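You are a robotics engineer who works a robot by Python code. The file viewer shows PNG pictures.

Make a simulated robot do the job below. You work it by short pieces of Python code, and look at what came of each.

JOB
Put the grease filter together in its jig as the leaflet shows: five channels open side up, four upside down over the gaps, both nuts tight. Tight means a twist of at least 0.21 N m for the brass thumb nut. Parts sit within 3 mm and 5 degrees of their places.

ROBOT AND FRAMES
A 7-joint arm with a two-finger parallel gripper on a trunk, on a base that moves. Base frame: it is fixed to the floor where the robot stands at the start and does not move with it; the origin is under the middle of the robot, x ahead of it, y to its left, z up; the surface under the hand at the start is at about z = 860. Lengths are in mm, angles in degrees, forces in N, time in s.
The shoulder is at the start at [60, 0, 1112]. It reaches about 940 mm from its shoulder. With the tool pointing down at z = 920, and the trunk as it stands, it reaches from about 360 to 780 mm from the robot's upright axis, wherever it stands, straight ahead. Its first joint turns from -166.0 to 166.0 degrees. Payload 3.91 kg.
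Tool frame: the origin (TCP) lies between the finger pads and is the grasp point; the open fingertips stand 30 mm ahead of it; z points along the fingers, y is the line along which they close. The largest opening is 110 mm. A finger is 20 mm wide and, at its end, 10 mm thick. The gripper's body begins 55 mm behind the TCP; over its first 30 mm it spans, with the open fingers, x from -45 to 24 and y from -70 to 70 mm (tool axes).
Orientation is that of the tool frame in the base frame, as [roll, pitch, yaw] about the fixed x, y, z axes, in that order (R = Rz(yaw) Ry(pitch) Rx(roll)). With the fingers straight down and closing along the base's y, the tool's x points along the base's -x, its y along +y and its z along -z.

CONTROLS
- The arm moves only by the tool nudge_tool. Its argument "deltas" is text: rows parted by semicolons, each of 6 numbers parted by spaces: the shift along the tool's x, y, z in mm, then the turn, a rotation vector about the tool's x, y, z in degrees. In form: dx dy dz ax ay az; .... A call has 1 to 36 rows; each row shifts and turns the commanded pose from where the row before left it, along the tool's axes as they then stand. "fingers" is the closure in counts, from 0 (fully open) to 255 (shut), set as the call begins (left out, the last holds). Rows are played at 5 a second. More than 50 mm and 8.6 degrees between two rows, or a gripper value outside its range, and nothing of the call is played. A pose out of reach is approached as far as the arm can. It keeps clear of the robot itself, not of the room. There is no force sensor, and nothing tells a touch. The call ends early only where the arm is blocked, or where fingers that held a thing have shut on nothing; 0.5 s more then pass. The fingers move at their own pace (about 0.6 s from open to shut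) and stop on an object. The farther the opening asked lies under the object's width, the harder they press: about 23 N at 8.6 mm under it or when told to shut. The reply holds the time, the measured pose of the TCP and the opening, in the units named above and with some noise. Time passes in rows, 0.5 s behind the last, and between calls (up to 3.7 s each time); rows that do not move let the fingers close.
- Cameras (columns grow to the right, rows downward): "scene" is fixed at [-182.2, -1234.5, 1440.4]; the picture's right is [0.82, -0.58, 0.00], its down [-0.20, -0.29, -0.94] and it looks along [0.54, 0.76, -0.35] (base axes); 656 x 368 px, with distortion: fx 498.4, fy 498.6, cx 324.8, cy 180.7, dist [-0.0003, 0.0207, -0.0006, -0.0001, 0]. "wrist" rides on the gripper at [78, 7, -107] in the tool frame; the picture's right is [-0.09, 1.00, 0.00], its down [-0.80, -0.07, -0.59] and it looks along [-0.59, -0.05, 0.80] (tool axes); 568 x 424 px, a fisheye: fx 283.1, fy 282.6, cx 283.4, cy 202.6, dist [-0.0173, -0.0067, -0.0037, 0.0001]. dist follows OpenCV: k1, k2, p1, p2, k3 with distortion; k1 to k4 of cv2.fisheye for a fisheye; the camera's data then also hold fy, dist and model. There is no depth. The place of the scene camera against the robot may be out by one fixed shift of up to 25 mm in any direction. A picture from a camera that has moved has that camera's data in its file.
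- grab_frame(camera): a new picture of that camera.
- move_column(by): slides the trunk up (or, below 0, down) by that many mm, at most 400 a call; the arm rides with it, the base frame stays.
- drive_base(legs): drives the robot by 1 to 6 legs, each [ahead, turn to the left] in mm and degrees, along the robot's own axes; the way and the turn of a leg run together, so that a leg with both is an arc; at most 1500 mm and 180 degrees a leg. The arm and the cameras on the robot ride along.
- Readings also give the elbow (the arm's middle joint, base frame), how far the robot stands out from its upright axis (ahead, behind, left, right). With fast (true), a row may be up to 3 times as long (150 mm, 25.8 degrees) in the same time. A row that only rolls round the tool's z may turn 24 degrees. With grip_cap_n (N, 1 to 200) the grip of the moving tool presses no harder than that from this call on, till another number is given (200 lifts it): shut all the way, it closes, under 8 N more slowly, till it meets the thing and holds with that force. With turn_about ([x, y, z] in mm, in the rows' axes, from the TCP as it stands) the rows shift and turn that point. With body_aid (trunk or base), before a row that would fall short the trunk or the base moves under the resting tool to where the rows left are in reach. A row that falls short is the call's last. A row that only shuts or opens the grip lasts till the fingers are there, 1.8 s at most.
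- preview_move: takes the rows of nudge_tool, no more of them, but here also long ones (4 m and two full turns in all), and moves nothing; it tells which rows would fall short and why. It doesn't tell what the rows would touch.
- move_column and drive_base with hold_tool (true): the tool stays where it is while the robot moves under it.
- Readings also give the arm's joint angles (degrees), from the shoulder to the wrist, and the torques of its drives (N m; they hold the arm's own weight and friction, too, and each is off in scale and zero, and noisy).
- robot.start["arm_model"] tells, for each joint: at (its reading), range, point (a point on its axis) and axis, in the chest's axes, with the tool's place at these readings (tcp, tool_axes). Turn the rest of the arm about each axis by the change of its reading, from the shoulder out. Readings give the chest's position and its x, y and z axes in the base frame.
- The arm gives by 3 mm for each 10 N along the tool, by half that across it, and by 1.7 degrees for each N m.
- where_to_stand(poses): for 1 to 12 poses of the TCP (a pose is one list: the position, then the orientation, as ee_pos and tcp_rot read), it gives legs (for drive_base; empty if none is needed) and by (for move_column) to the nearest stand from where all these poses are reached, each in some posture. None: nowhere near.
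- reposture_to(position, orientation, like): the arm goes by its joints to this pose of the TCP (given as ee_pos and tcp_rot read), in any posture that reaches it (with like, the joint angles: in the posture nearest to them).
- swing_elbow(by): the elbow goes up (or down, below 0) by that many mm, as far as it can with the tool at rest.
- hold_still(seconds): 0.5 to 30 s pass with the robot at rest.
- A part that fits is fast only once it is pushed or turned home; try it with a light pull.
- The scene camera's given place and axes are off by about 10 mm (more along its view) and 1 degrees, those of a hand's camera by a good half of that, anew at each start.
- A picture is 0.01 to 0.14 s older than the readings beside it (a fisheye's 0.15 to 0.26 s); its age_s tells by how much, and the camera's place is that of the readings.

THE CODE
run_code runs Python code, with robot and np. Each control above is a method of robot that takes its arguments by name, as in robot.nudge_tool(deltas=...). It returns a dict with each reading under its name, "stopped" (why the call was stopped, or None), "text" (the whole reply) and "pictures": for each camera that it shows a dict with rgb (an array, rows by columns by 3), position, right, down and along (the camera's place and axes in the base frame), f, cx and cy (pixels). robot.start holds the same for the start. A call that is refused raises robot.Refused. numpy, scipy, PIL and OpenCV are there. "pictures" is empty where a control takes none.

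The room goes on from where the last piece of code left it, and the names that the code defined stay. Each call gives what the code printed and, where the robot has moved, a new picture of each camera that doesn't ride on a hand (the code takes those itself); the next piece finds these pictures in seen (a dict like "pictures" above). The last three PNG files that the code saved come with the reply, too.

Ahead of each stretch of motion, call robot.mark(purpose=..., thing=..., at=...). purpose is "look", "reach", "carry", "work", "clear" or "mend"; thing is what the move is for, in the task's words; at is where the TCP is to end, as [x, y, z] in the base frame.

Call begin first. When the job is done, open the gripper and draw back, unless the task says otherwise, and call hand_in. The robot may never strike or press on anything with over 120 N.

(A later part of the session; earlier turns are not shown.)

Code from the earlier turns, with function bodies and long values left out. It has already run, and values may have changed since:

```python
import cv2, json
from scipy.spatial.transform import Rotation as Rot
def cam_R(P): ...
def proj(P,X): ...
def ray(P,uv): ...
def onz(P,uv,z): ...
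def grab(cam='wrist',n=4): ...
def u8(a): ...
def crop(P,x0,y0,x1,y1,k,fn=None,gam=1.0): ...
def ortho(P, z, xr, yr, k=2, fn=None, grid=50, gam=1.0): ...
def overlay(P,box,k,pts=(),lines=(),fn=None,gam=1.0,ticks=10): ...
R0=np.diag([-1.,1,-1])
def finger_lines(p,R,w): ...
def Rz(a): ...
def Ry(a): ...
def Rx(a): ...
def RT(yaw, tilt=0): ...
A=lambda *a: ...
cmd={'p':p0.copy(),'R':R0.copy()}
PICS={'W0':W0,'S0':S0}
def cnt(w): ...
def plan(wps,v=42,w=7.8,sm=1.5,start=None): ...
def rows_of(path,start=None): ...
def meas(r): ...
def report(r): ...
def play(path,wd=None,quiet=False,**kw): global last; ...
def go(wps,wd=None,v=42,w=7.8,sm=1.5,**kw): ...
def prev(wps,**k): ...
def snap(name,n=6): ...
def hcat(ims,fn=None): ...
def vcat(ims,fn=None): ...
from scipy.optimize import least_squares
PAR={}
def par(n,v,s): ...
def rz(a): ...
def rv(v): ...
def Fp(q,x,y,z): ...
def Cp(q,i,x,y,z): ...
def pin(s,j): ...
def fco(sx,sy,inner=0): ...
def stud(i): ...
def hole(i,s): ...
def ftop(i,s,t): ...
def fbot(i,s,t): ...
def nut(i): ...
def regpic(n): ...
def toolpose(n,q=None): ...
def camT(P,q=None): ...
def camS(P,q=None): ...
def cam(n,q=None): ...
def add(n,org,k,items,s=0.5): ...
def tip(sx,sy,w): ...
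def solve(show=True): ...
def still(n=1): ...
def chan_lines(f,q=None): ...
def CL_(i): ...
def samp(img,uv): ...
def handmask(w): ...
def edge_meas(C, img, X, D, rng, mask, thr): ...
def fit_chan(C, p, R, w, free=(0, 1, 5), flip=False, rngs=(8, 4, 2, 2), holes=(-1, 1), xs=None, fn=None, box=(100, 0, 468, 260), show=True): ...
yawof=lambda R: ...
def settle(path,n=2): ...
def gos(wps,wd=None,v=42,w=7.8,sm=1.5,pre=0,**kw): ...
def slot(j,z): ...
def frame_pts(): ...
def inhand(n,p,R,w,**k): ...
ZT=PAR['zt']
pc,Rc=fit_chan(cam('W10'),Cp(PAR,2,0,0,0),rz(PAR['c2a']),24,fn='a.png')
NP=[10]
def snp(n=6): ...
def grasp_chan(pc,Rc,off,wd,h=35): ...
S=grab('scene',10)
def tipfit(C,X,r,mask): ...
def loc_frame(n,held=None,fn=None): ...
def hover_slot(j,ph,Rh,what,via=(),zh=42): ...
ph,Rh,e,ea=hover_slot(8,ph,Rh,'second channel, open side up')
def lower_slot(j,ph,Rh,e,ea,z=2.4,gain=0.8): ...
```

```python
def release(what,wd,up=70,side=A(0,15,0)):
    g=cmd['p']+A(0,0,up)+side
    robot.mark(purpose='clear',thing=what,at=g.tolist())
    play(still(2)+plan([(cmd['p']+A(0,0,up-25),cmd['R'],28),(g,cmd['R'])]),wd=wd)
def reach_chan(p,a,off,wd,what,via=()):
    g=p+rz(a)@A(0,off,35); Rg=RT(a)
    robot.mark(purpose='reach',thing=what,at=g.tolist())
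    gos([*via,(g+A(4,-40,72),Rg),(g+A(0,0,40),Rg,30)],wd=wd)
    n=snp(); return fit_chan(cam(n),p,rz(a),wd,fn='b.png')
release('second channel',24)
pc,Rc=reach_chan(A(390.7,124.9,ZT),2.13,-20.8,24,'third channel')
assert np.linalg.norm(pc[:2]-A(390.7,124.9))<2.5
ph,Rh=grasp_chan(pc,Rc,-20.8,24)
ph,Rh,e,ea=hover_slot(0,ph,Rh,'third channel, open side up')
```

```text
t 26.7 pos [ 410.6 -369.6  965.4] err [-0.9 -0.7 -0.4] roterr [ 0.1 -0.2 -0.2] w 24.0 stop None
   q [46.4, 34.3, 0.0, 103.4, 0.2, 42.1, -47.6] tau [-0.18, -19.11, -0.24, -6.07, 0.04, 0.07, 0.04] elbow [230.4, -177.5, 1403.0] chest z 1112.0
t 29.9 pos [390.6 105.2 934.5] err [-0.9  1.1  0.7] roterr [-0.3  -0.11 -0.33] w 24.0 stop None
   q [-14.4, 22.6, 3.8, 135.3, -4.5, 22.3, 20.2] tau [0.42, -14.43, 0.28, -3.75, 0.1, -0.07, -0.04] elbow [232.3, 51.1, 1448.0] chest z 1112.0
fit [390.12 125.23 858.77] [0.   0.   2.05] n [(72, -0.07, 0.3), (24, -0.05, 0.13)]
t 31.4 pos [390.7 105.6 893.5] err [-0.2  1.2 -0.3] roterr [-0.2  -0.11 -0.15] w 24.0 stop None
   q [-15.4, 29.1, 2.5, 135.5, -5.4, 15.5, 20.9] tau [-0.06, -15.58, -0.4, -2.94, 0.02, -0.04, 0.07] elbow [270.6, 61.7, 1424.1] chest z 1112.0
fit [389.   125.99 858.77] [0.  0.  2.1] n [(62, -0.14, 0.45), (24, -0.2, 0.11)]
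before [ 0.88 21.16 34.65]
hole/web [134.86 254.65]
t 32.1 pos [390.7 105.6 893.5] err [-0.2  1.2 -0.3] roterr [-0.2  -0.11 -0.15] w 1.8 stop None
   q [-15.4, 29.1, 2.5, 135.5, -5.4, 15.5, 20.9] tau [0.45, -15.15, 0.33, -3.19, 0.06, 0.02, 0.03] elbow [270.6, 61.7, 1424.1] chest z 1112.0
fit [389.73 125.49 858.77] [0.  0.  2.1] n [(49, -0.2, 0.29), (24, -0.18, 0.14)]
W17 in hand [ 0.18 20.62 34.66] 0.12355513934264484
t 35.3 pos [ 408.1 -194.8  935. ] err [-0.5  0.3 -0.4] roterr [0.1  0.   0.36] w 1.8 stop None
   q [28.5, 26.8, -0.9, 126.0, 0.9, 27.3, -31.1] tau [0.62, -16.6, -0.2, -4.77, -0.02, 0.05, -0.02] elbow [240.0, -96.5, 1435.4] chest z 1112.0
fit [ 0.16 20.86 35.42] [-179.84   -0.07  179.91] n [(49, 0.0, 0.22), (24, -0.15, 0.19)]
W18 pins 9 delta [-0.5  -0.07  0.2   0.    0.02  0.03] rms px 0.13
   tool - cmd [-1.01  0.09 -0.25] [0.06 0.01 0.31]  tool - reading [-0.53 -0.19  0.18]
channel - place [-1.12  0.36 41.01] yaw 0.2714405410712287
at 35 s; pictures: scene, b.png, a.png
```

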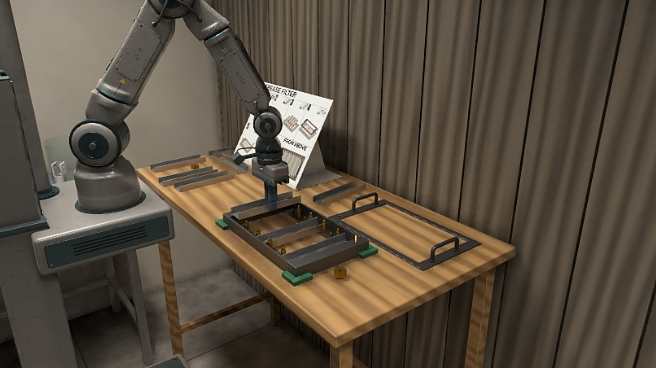

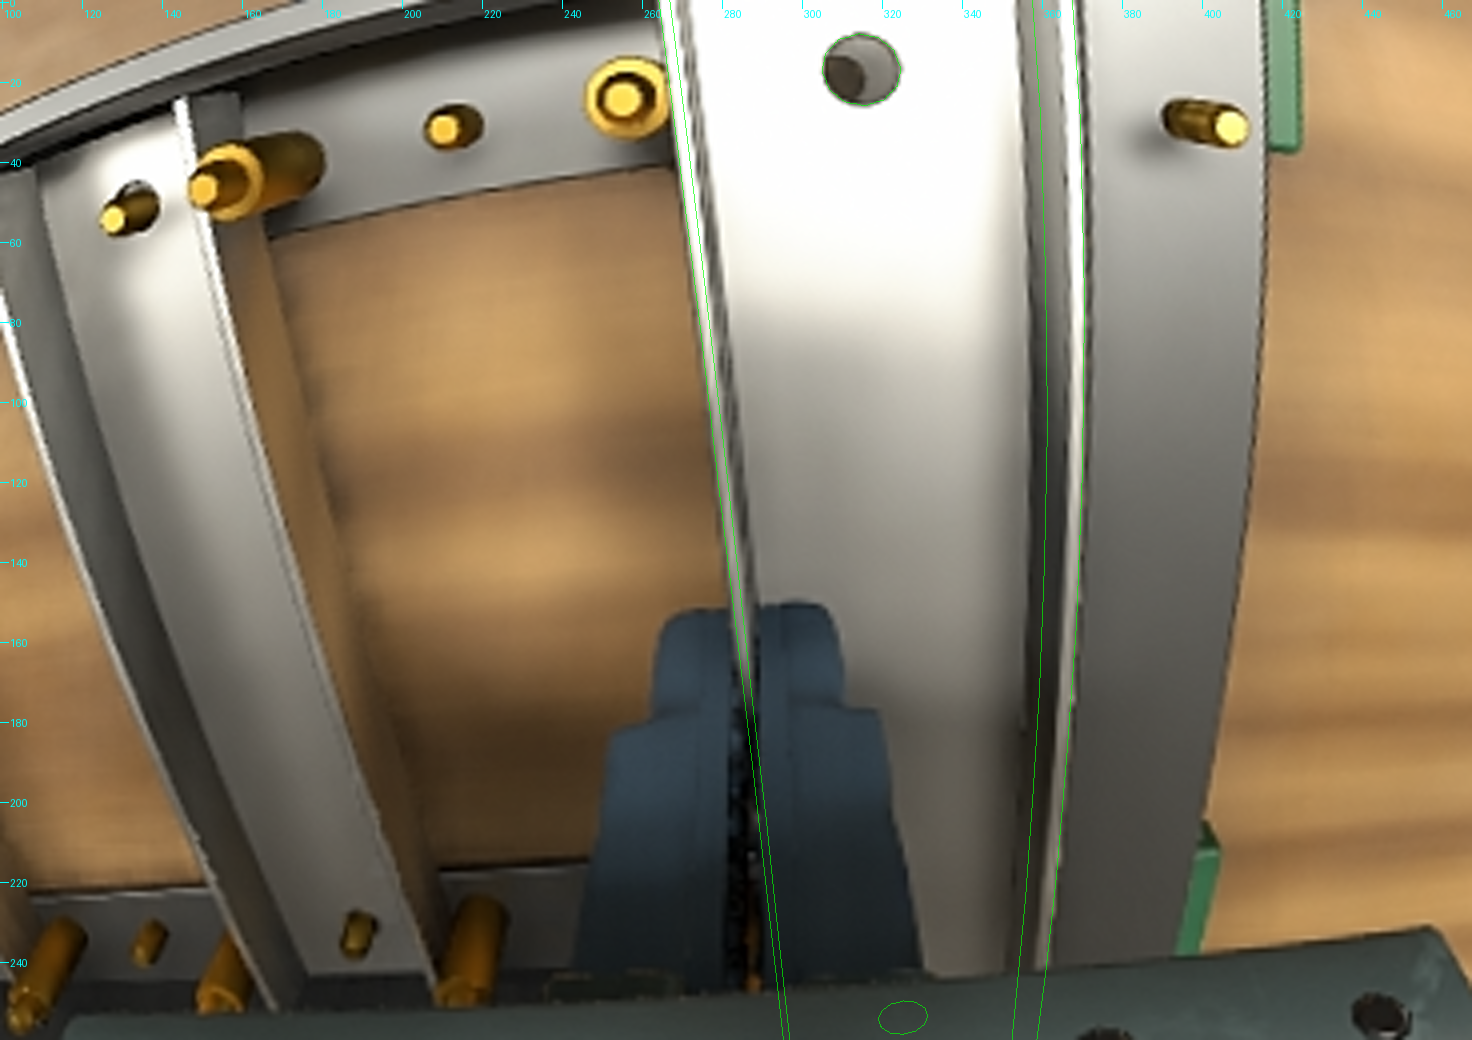

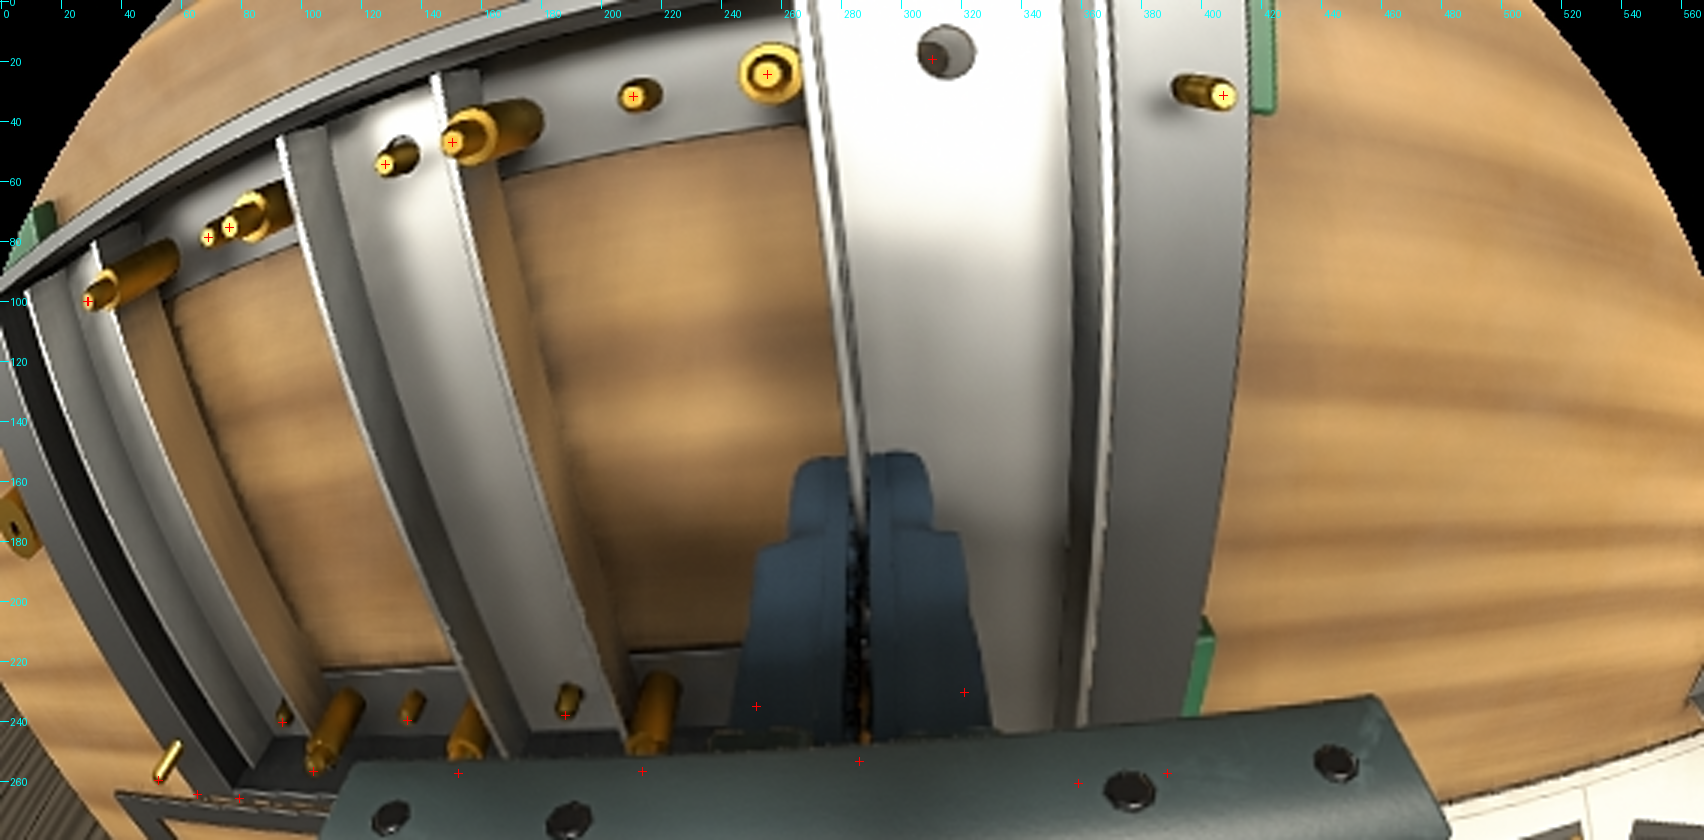

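```python
lower_slot(0,ph,Rh,e,ea,z=3.0,gain=0.7)
```

```text
t 37.0 pos [ 408.6 -195.6  897.7] err [-0.8 -0.3  0.3] roterr [0.   0.   0.05] w 1.8 stop None
   q [28.6, 32.3, -0.8, 125.8, 1.2, 21.9, -30.9] tau [0.44, -15.3, -0.52, -3.39, -0.01, 0.05, 0.06] elbow [266.7, -113.8, 1412.0] chest z 1112.0
fit [ 0.18 20.79 34.98] [-179.84    0.13  179.83] n [(49, -0.02, 0.17), (24, -0.23, 0.19)]
W19 pins 7 delta [-0.41  0.03 -0.02 -0.17  0.    0.02] rms px 0.30
   tool - cmd [-0.19 -0.42  0.05] [-0.17 -0.04  0.09]  tool - reading [ 0.58 -0.15 -0.23]
channel - place [ 0.65 -0.6   3.66] yaw -0.05923811402909118
at 37 s; pictures: scene, a.png, b.png
```

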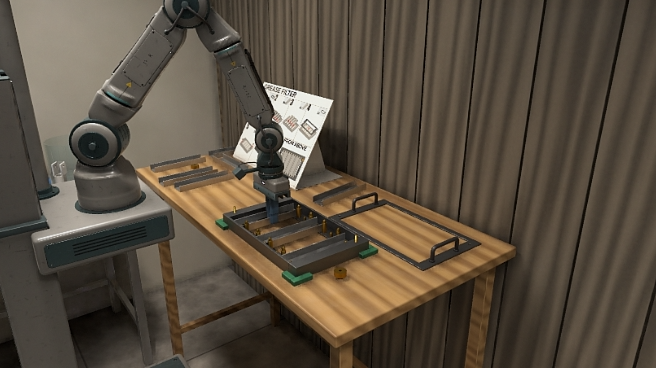

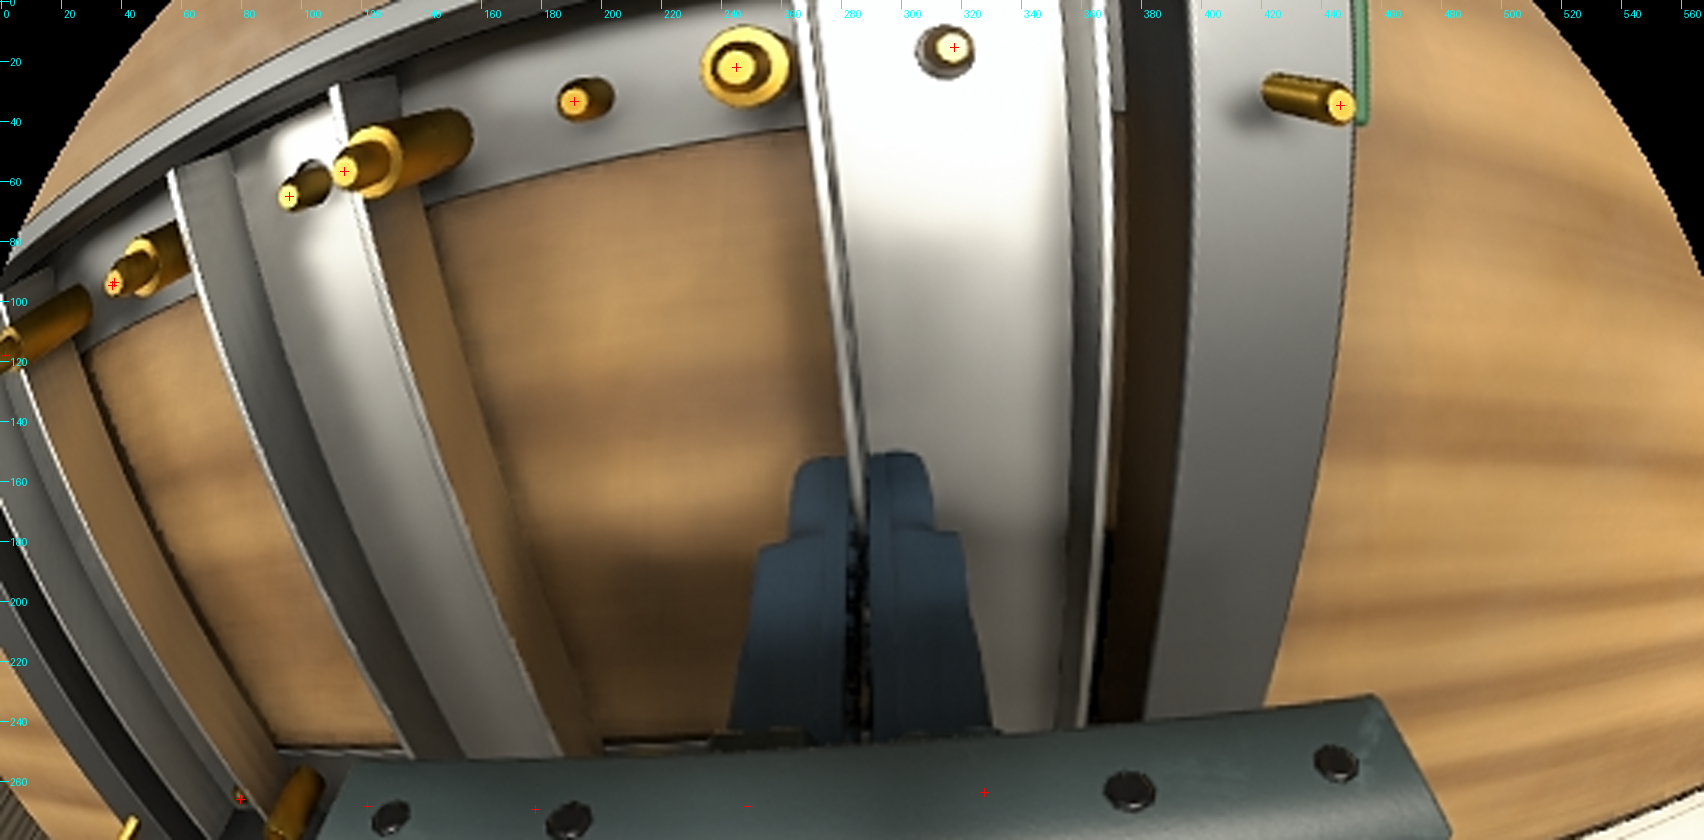

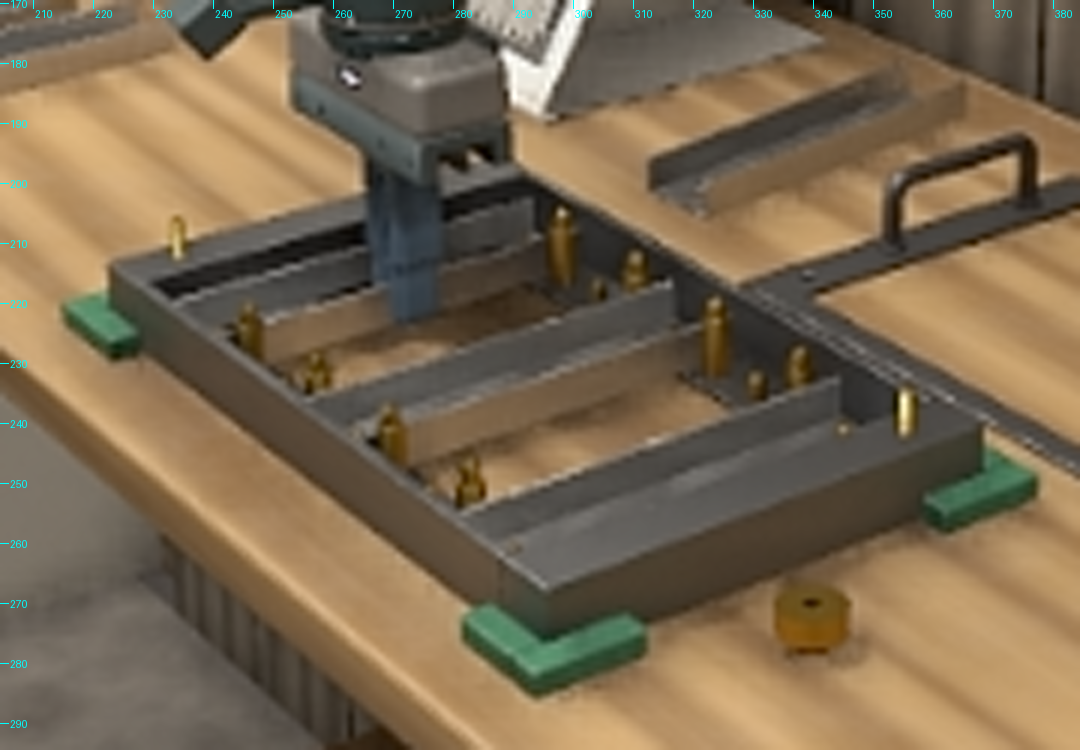

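```python
release('third channel',24)
pc,Rc=reach_chan(A(389.9,198.3,ZT),3.17,0,59,'fourth channel')
N4=f'W{NP[0]}'
assert np.linalg.norm(pc[:2]-A(389.9,198.3))<2.5
ph,Rh=grasp_chan(pc,Rc,0,59)
ph,Rh,e,ea=hover_slot(6,ph,Rh,'fourth channel, open side up')
overlay(cam(N4),(0,0,568,424),3,lines=sum([CL_(i) for i in (5,6,7,8)],[]),fn='c.png',ticks=20)
```

```text
t 39.0 pos [ 408.9 -180.5  965.8] err [-0.5 -0.2 -1.6] roterr [0.   0.   0.05] w 23.8 stop None
   q [26.4, 22.0, -1.1, 126.4, 0.8, 31.6, -28.6] tau [-0.17, -15.3, -0.13, -4.95, 0.08, 0.04, 0.0] elbow [220.3, -81.4, 1448.8] chest z 1112.0
t 41.9 pos [388.6 199.5 934. ] err [-1.3  1.2  0.2] roterr [-0.31  0.08  0.03] w 58.9 stop None
   q [-27.8, 25.9, 4.0, 128.5, -4.5, 25.9, 32.2] tau [0.58, -15.96, 0.36, -4.14, 0.11, -0.04, 0.01] elbow [233.4, 95.6, 1437.1] chest z 1112.0
fit [389.44 198.83 858.77] [0.   0.   3.04] n [(88, -0.04, 0.41), (48, 0.07, 0.23)]
t 43.2 pos [389.1 199.6 894.2] err [-0.3  0.8  0.4] roterr [-0.2  -0.01  0.26] w 58.9 stop None
   q [-28.7, 31.6, 3.0, 128.7, -5.2, 20.0, 32.9] tau [0.08, -16.64, -0.09, -3.55, 0.05, 0.06, -0.01] elbow [263.4, 114.2, 1414.8] chest z 1112.0
fit [389.77 198.88 858.77] [0.   0.   2.96] n [(68, -0.03, 0.53), (24, -0.19, 0.12)]
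before [-0.53 -0.26 35.43]
hole/web [150.12 254.65]
t 44.2 pos [389.2 199.9 894.1] err [-0.2  1.1  0.3] roterr [-0.3  -0.02  0.16] w 43.3 stop None
   q [-28.7, 31.6, 3.0, 128.7, -5.2, 20.0, 32.9] tau [-0.2, -16.47, -0.08, -3.67, -0.02, -0.07, 0.06] elbow [263.4, 114.2, 1414.8] chest z 1112.0
fit [389.74 199.17 858.77] [0.   0.   2.99] n [(47, -0.25, 0.47), (24, -0.17, 0.11)]
W22 in hand [-0.45 -0.13 35.37] -0.16404432149034331
t 48.3 pos [ 408.9 -348.5  935.6] err [-1.1 -0.5 -0.5] roterr [-0.1  -0.1   0.08] w 43.3 stop None
   q [42.5, 35.9, -3.0, 107.3, 3.0, 36.8, -48.3] tau [-0.07, -20.68, -0.72, -5.62, -0.03, -0.09, 0.07] elbow [244.7, -170.2, 1397.5] chest z 1112.0
fit [-0.42 -0.07 35.31] [-179.8    -0.03 -179.89] n [(47, 0.05, 0.31), (24, -0.05, 0.15)]
W23 pins 6 delta [ 0.04  0.    0.42 -0.02  0.   -0.01] rms px 0.08
   tool - cmd [-0.32 -0.26 -0.01] [-0.08 -0.09  0.07]  tool - reading [0.81 0.25 0.53]
channel - place [-0.3  -0.25 42.04] yaw 0.11827324397043115
at 48 s; pictures: scene, b.png, a.png, c.png
```

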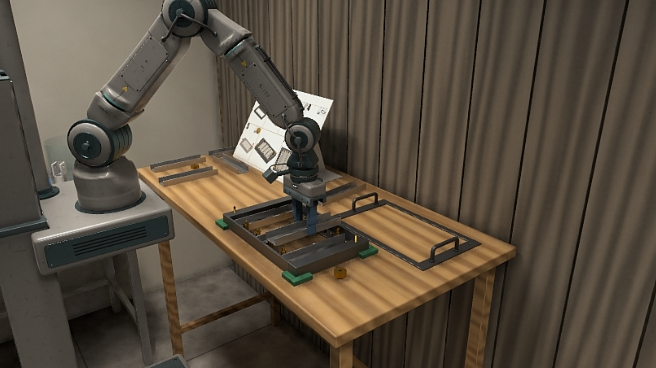

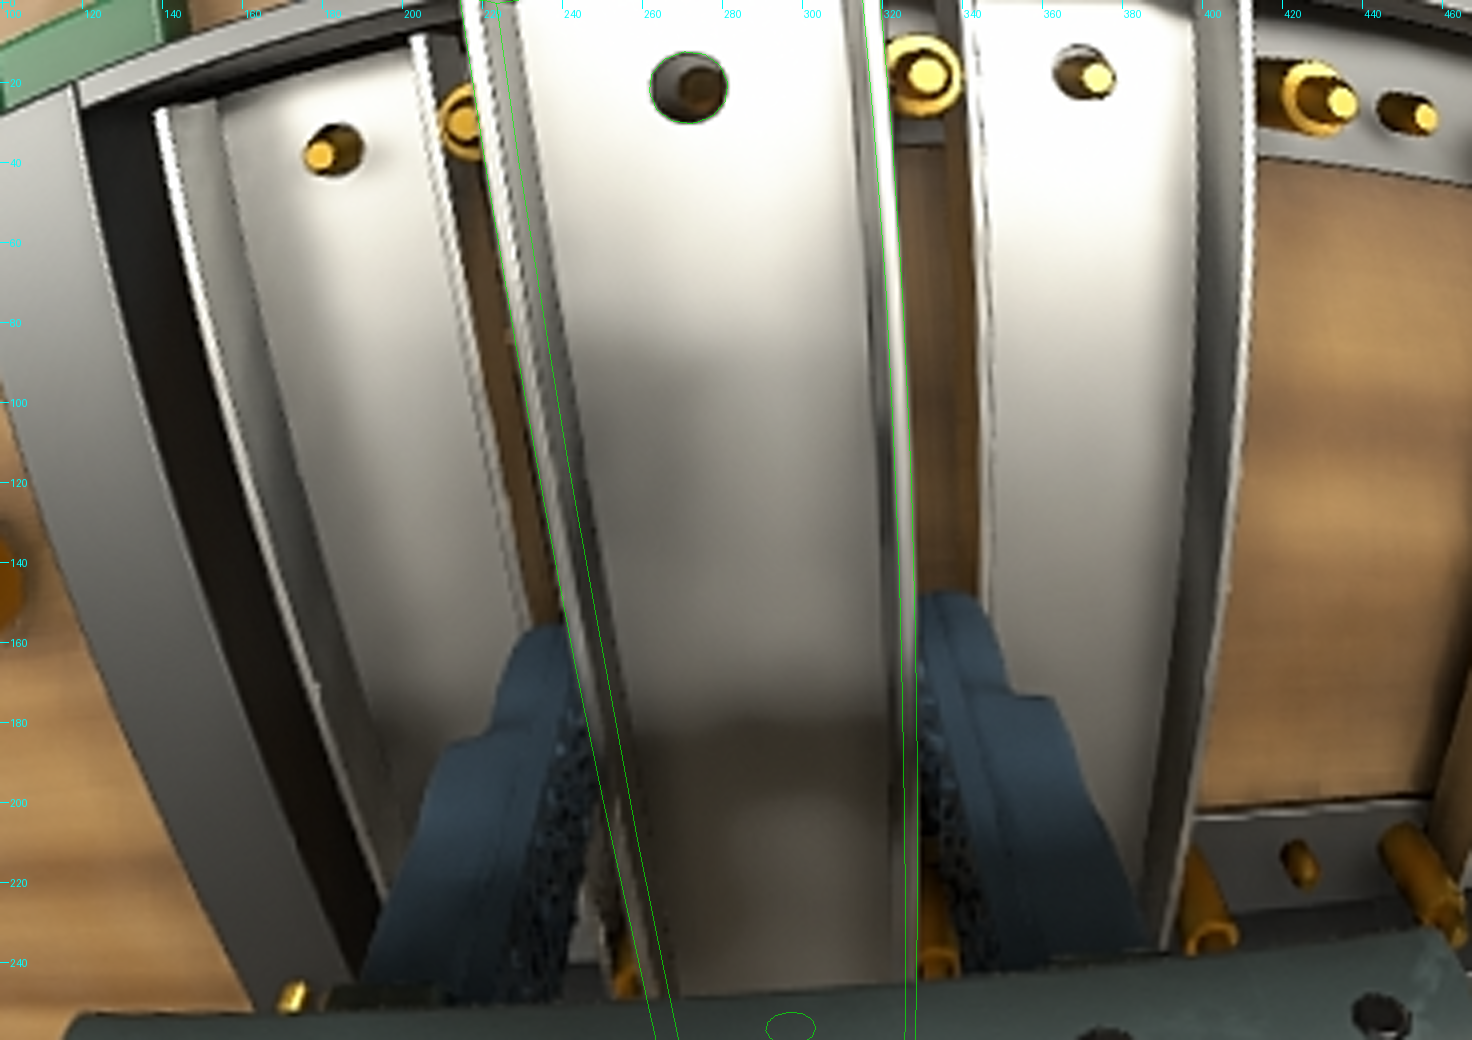

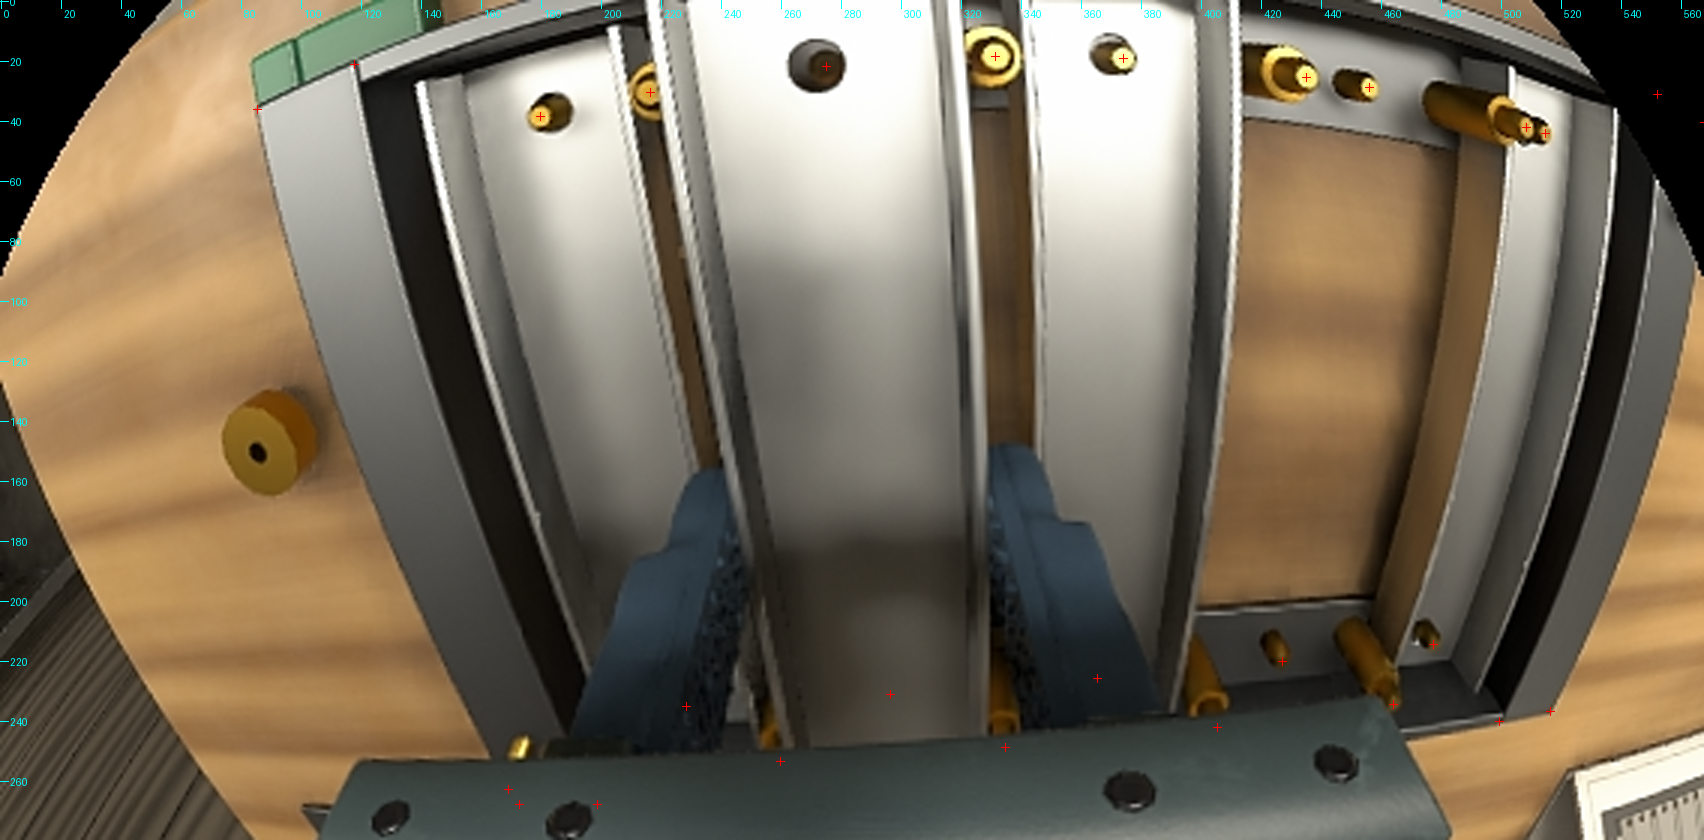

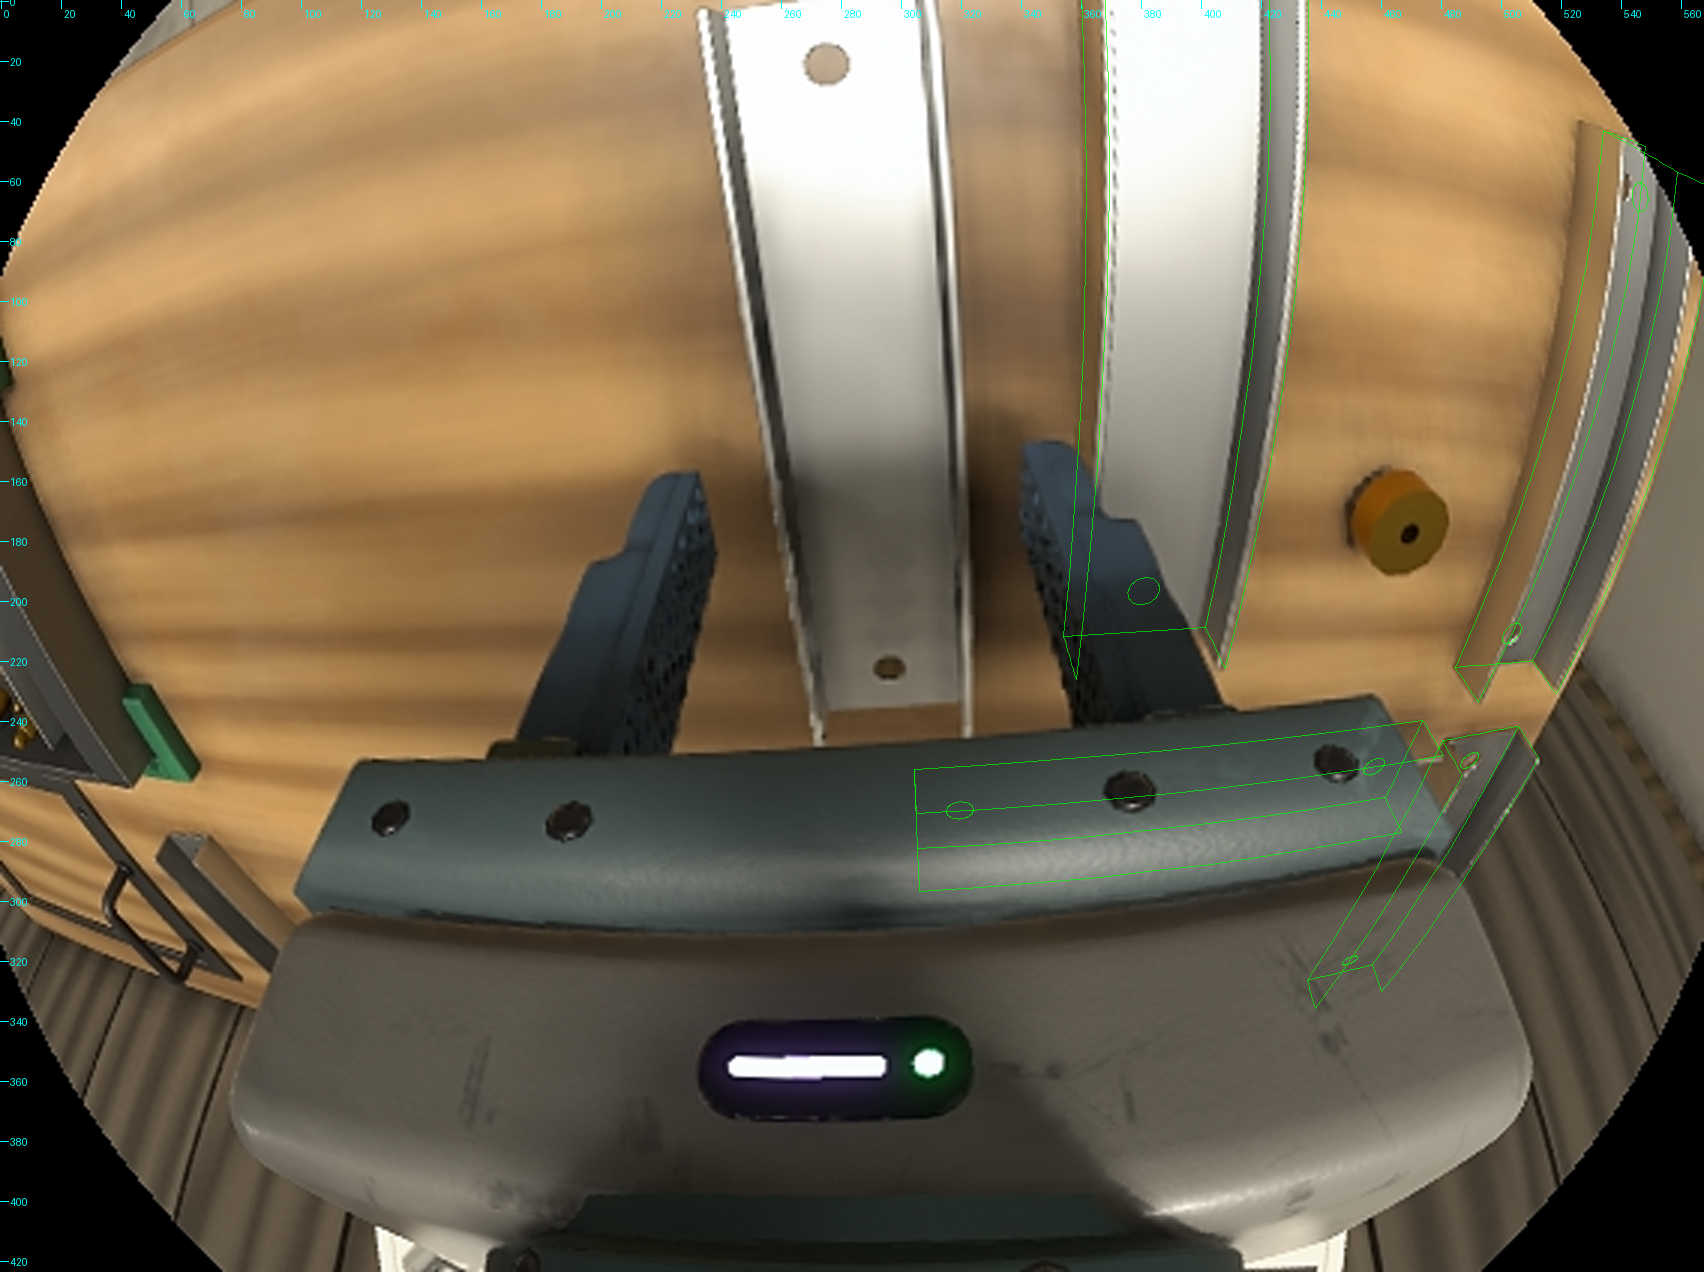

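```python
lower_slot(6,ph,Rh,e,ea,z=3.0,gain=0.7)
def tri(*obs):
    M=np.zeros((3,3));b=np.zeros(3)
    for C,uv in obs:
        d=ray(C,uv)[0]; Pm=np.eye(3)-np.outer(d,d); M+=Pm; b+=Pm@C['position']
    return np.linalg.solve(M,b)
CS=cam('S0'); px=lambda x,y,org,k:(x/k+org[0]-.5,y/k+org[1]-.5)
print('leaflet BL',onz(CS,px(82,810,(225,75),10),ZT+2),onz(cam('W0'),px(1366,1318,(370,20),8),ZT+2))
print('leaflet BR',onz(CS,px(708,1148,(225,75),10),ZT+2))
print('base far R',onz(CS,px(1178,1017,(225,75),10),ZT+2))
for nm,u in (('TL',px(392,68,(225,75),10)),('TR',px(1085,252,(225,75),10))):
    print(nm,[onz(CS,u,z) for z in (1080,1100,1120,1140)])
add(N4,(0,0),3,[(fbot(6,-1,-1),(1579,120)),(ftop(6,-1,-1),(1624,142)),(ftop(6,1,-1),(1480,704)),(ftop(6,1,1),(1559,691)),(ftop(8,-1,1),(1539,761)),(ftop(8,-1,-1),(1464,775)),(nut(2),(1410,534)),(ftop(5,1,1),(1222,670)),(hole(4,-1),(826,64)),(hole(4,1),(889,669)),(ftop(7,1,1),(1442,760))])
add('S0',(205,170),6,[(ftop(9,-1,1),(648,160)),(fbot(9,-1,1),(648,190)),(fbot(9,-1,-1),(704,218)),(ftop(9,1,-1),(965,83))],s=0.8)
add('W0',(100,120),5,[(hole(9,-1),(1166,433))])
add('W1',(20,0),6,[(hole(9,-1),(1694,1466))],s=0.8)
solve()
```

```text
t 50.0 pos [ 410.6 -348.4  897.4] err [ 0.4 -0.6  0.3] roterr [-0.2  -0.1   0.16] w 43.3 stop None
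   q [42.5, 40.2, -2.8, 107.4, 3.2, 32.3, -48.3] tau [-0.37, -18.27, -0.68, -4.75, 0.01, 0.04, 0.15] elbow [260.8, -187.2, 1378.1] chest z 1112.0
fit [-0.49 -0.05 34.52] [-179.8     1.05 -179.91] n [(47, -0.02, 0.2), (24, -0.17, 0.21)]
W24 pins 6 delta [-0.22  0.57  1.08 -0.06  0.01  0.01] rms px 0.10
   tool - cmd [0.22 0.2  1.59] [-0.2  -0.07  0.13]  tool - reading [-0.15  0.79  1.28]
channel - place [0.51 0.34 5.39] yaw 0.12612319284380424
leaflet BL [584.59 384.48 860.77] [585.23 394.82 860.77]
leaflet BR [588.88 -34.25 860.77]
base far R [776.51 -31.76 860.77]
TL [array([ 844.77,  585.76, 1080.  ]), array([ 788.56,  486.01, 1100.  ]), array([ 732.36,  386.26, 1120.  ]), array([ 676.15,  286.51, 1140.  ])]
TR [array([ 855.19,  123.47, 1080.  ]), array([ 798.42,   48.95, 1100.  ]), array([ 741.65,  -25.58, 1120.  ]), array([ 684.87, -100.1 , 1140.  ])]
tx=1.30(0.46) rx=0.66(0.08) Stx=-7.66(5.92) Srx=-0.46(0.26) ty=-0.05(0.28) ry=-0.72(0.10) Sty=-8.06(5.05) Sry=0.32(0.28) tz=-1.25(0.68) rz=0.72(0.09) Stz=2.77(6.61) Srz=-1.22(0.23) zt=858.75(0.84) fx=409.68(0.54) fy=-290.20(0.35) fa=0.75(0.08) FL=173.05(0.32) FW=102.67(0.22) BW=26.68(0.31) FH=31.09(0.51) PX=79.84(0.16) PP=28.94(0.06) H1=14.13(0.53) H2=37.23(0.55) SX=74.86(0.25) SY=159.61(0.34) SH=49.25(0.52) CL=94.65(0.18) CW=21.62(0.11) CH=18.57(0.25) PW=9.69(0.22) PZ=30.01(0.30) dW=0.00(0.29) NH=16.40(1.14) c1x=436.86(0.54) c1y=-42.84(0.33) c1a=-11.34(0.12) c2x=370.19(0.53) c2y=40.40(0.42) c2a=0.27(0.21) c3x=390.16(0.59) c3y=124.94(0.49) c3a=2.22(0.20) c4x=389.39(0.60) c4y=198.68(0.45) c4a=3.09(0.20) c5x=364.74(0.73) c5y=270.93(0.82) c5a=1.80(0.40) c6x=386.39(0.84) c6y=420.14(0.85) c6a=3.23(0.30) c7x=531.90(0.87) c7y=305.45(0.80) c7a=91.77(0.27) c8x=613.23(1.30) c8y=442.29(2.81) c8a=2.25(1.44) c9x=678.59(1.25) c9y=-144.47(1.90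) c9a=8.01(1.25) n1x=393.84(0.86) n1y=-508.67(1.40) n2x=415.74(1.04) n2y=344.70(1.25)
S0 rms 0.32 [] [0, 0, 0, 0, 0, 0]
T rms 0.27 [] [0, 0, 0, 0, 0, 0]
W0 rms 0.34 [(5, [-0.9, 1.8])] [0.08, 0.16, 0.31, -0.01, 0.02, 0.01]
W1 rms 0.30 [] [-1.09, -0.34, 0.64, 0.05, -0.08, 0.03]
W2 rms 0.31 [] [-1.12, 0.23, 0.6, 0.12, -0.07, 0.09]
W20 rms 0.36 [] [-0.01, 0.03, -0.03, -0.04, -0.01, 0.03]
W4 rms 0.18 [] [-0.22, -0.25, 0.09, -0.03, 0.03, -0.02]
W6 rms 0.12 [] [0.1, -0.07, 0.08, 0.0, -0.01, -0.01]
W7 rms 0.20 [] [0.13, 0.14, -0.5, 0.03, -0.02, -0.07]
at 50 s; pictures: scene, a.png, b.png
```

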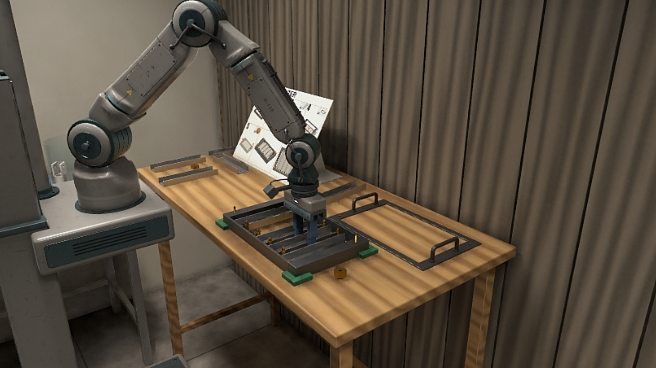

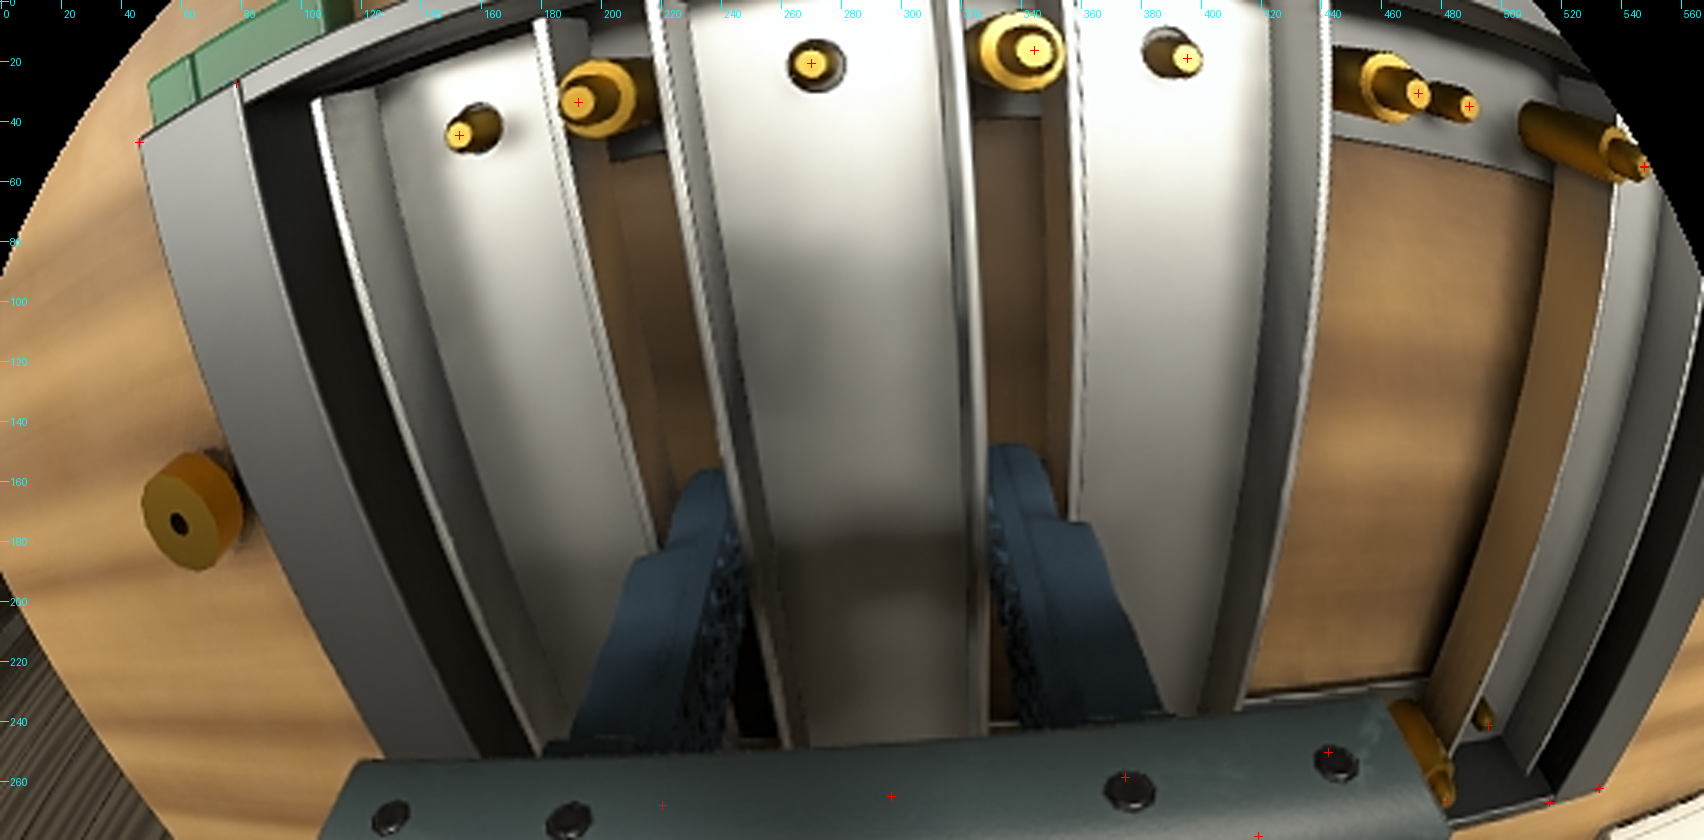

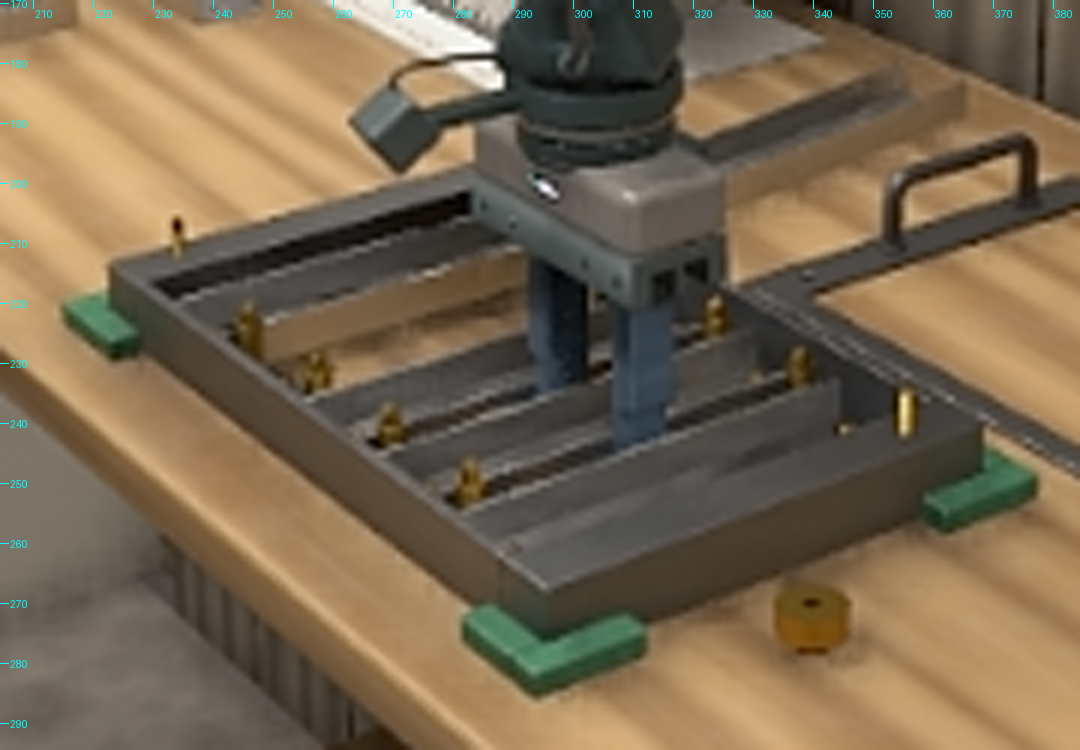

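```python
ZT=PAR['zt']
def sim_pivot(alpha,e,h,mode,gend=-90):
    # plane of the channel: s along it from end A (0..190), n from the web (0) to the wall's edge (18.5)
    ch=np.float32([(0,0),(190,0),(190,18.5),(0,18.5)])
    g=np.radians(90-alpha); d=A(np.cos(g),-np.sin(g)); tipc=A(e,h); out=[]
    for k in range(int(90-alpha-gend)+1):
        nn=A(-d[1],d[0]); F=np.float32([tipc+10*nn,tipc-10*nn,tipc-10*nn-70*d,tipc+10*nn-70*d])
        ar,poly=cv2.intersectConvexConvex(ch,F); poly=poly.reshape(-1,2).astype(float)
        if mode=='area': M=cv2.moments(np.float32(poly)); c=A(M['m10'],M['m01'])/M['m00']
        elif mode=='mean': c=poly.mean(0)
        else:
            c=poly.mean(0)
            for i in range(50): w=1/np.maximum(np.linalg.norm(poly-c,axis=1),1e-3); c=(poly*w[:,None]).sum(0)/w.sum()
        gam=90-alpha-k
        if gam in (90-alpha,0,-40,-60,-90): out.append(f'g{gam}: area {ar:.0f} c {np.round(c,1)} tip {np.round(tipc,1)} over {F[:2,1].max()-18.5:.1f}')
        Q=rz(1)[:2,:2]; tipc=c+Q@(tipc-c); d=Q@d
    return out
for al,e_,h in ((30,22,6.5),(30,28,6.5),(40,24,8)):
    for mode in ('area','mean','fermat'): print(al,e_,mode,' | '.join(sim_pivot(al,e_,h,mode)))
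# arm model for checking joint paths
AM=robot.start['arm_model']; q0=np.array(AM['at']); AX=np.array(AM['axis']); AX/=np.linalg.norm(AX,axis=1)[:,None]; PT=np.array(AM['point']); QR=np.array(AM['range'])
def fk(qq,ch=A(0,0,1112)):
    R=np.eye(3); t=np.zeros(3); ax=[];pt=[]
    for i in range(7):
        ax.append(R@AX[i]); pt.append(R@PT[i]+t+ch); Q=rv(AX[i]*(qq[i]-q0[i])); t=t+R@(PT[i]-Q@PT[i]); R=R@Q
    return R@A(*AM['tcp'])+t+ch,R@R0,np.array(ax),np.array(pt)
def ik_path(path,qq):
    qq=np.array(qq,float); out=[]
    for p,R in path:
        for it in range(30):
            a,B,ax,pt=fk(qq); er=np.r_[(p-a)/300,Rot.from_matrix(R@B.T).as_rotvec()]
            if np.abs(er).max()<1e-4: break
            J=np.r_[np.cross(ax,a-pt).T/300,ax.T]; dq=np.degrees(J.T@np.linalg.solve(J@J.T+1e-4*np.eye(6),er)); dq*=min(1,3/np.abs(dq).max()); qq=np.clip(qq+dq,QR[:,0],QR[:,1])
        out.append(np.r_[qq,np.abs(er).max()*300])
    return np.array(out)
print(fk(last['joint angles'])[0],last['ee_pos'])
CS=cam('S0')
print('platform corner',[onz(CS,(515/3,630/3),z) for z in (930,950)],[onz(CS,(100/3,705/3),z) for z in (930,950)])
```

```text
30 22 area g60: area 277 c [17.1 12.2] tip [22.   6.5] over -7.0 | g0: area 291 c [11.9 12.4] tip [23.8 16.3] over 7.8 | g-40: area 293 c [ 9.  11.2] tip [18.  23.9] over 13.0 | g-60: area 270 c [ 7.6 10.4] tip [13.  26.4] over 12.9 | g-90: area 257 c [7.  9.2] tip [ 3.9 27.1] over 8.6
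30 22 mean g60: area 277 c [18.5 12.5] tip [22.   6.5] over -7.0 | g0: area 284 c [12.2 12.7] tip [24.4 16.9] over 8.4 | g-40: area 293 c [10.5 10.7] tip [18.3 24.1] over 13.3 | g-60: area 268 c [7.2 9.2] tip [12.9 26.5] over 13.0 | g-90: area 250 c [6.7 9.2] tip [ 3.5 27.2] over 8.7
30 22 fermat g60: area 277 c [22.7 13.5] tip [22.   6.5] over -7.0 | g0: area 301 c [12.2 12.3] tip [24.4 16.2] over 7.7 | g-40: area 302 c [9.1 9.4] tip [18.2 23.6] over 12.7 | g-60: area 259 c [6.  5.7] tip [12.2 26.2] over 12.7 | g-90: area 222 c [6.  9.2] tip [ 2.  26.7] over 8.2
30 28 area g60: area 277 c [23.1 12.2] tip [28.   6.5] over -7.0 | g0: area 326 c [14.9 13. ] tip [29.8 17.6] over 9.1 | g-40: area 299 c [ 9.3 11.4] tip [22.6 27.7] over 16.9 | g-60: area 272 c [ 7.7 10.4] tip [16.  31.6] over 18.1 | g-90: area 258 c [7.  9.2] tip [ 4.  33.1] over 14.6
30 28 mean g60: area 277 c [24.5 12.5] tip [28.   6.5] over -7.0 | g0: area 321 c [15.3 13.2] tip [30.6 18. ] over 9.5 | g-40: area 315 c [8.5 9.2] tip [23.2 27.5] over 16.6 | g-60: area 271 c [7.3 9.2] tip [16.  31.6] over 18.1 | g-90: area 252 c [6.8 9.2] tip [ 3.6 33.1] over 14.6
30 28 fermat g60: area 277 c [28.7 13.5] tip [28.   6.5] over -7.0 | g0: area 340 c [14.6 12.7] tip [29.1 16.8] over 8.3 | g-40: area 320 c [9.5 8.9] tip [21.8 26.1] over 15.2 | g-60: area 238 c [5.3 5.4] tip [13.5 30.3] over 16.8 | g-90: area 201 c [5.4 9.2] tip [ 0.8 31.2] over 12.7
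40 24 area g50: area 274 c [17.5 12.6] tip [24.  8.] over -4.1 | g0: area 284 c [12.3 12.7] tip [24.6 17. ] over 8.5 | g-40: area 282 c [ 8.9 11.4] tip [18.5 24.9] over 14.1 | g-60: area 259 c [ 7.3 10.4] tip [13.1 27.7] over 14.2 | g-90: area 247 c [6.7 9.2] tip [ 3.3 28.4] over 9.9
40 24 mean g50: area 274 c [19.6 13.3] tip [24.  8.] over -4.1 | g0: area 268 c [12.5 13.1] tip [25.  17.8] over 9.3 | g-40: area 282 c [10.7 10.9] tip [18.6 25.1] over 14.2 | g-60: area 252 c [6.8 9.2] tip [12.8 27.8] over 14.3 | g-90: area 234 c [6.3 9.2] tip [ 2.7 28.4] over 9.9
40 24 fermat g50: area 274 c [25.9 15.2] tip [24.  8.] over -4.1 | g0: area 253 c [12.8 13.5] tip [25.5 18.6] over 10.1 | g-40: area 286 c [8.7 9.4] tip [18.9 25.2] over 14.3 | g-60: area 216 c [4.6 5. ] tip [11.3 28.6] over 15.1 | g-90: area 178 c [4.8 9.2] tip [-0.4 28.9] over 10.4
[ 411.26 -347.67  897.88] [410.6, -348.4, 897.4]
platform corner [array([ 175.99, -107.6 ,  930.  ]), array([ 161.73, -151.83,  950.  ])] [array([-120.23,  -56.02,  930.  ]), array([-122.94, -102.27,  950.  ])]
at 50 s; pictures: none, as the robot has not moved
```

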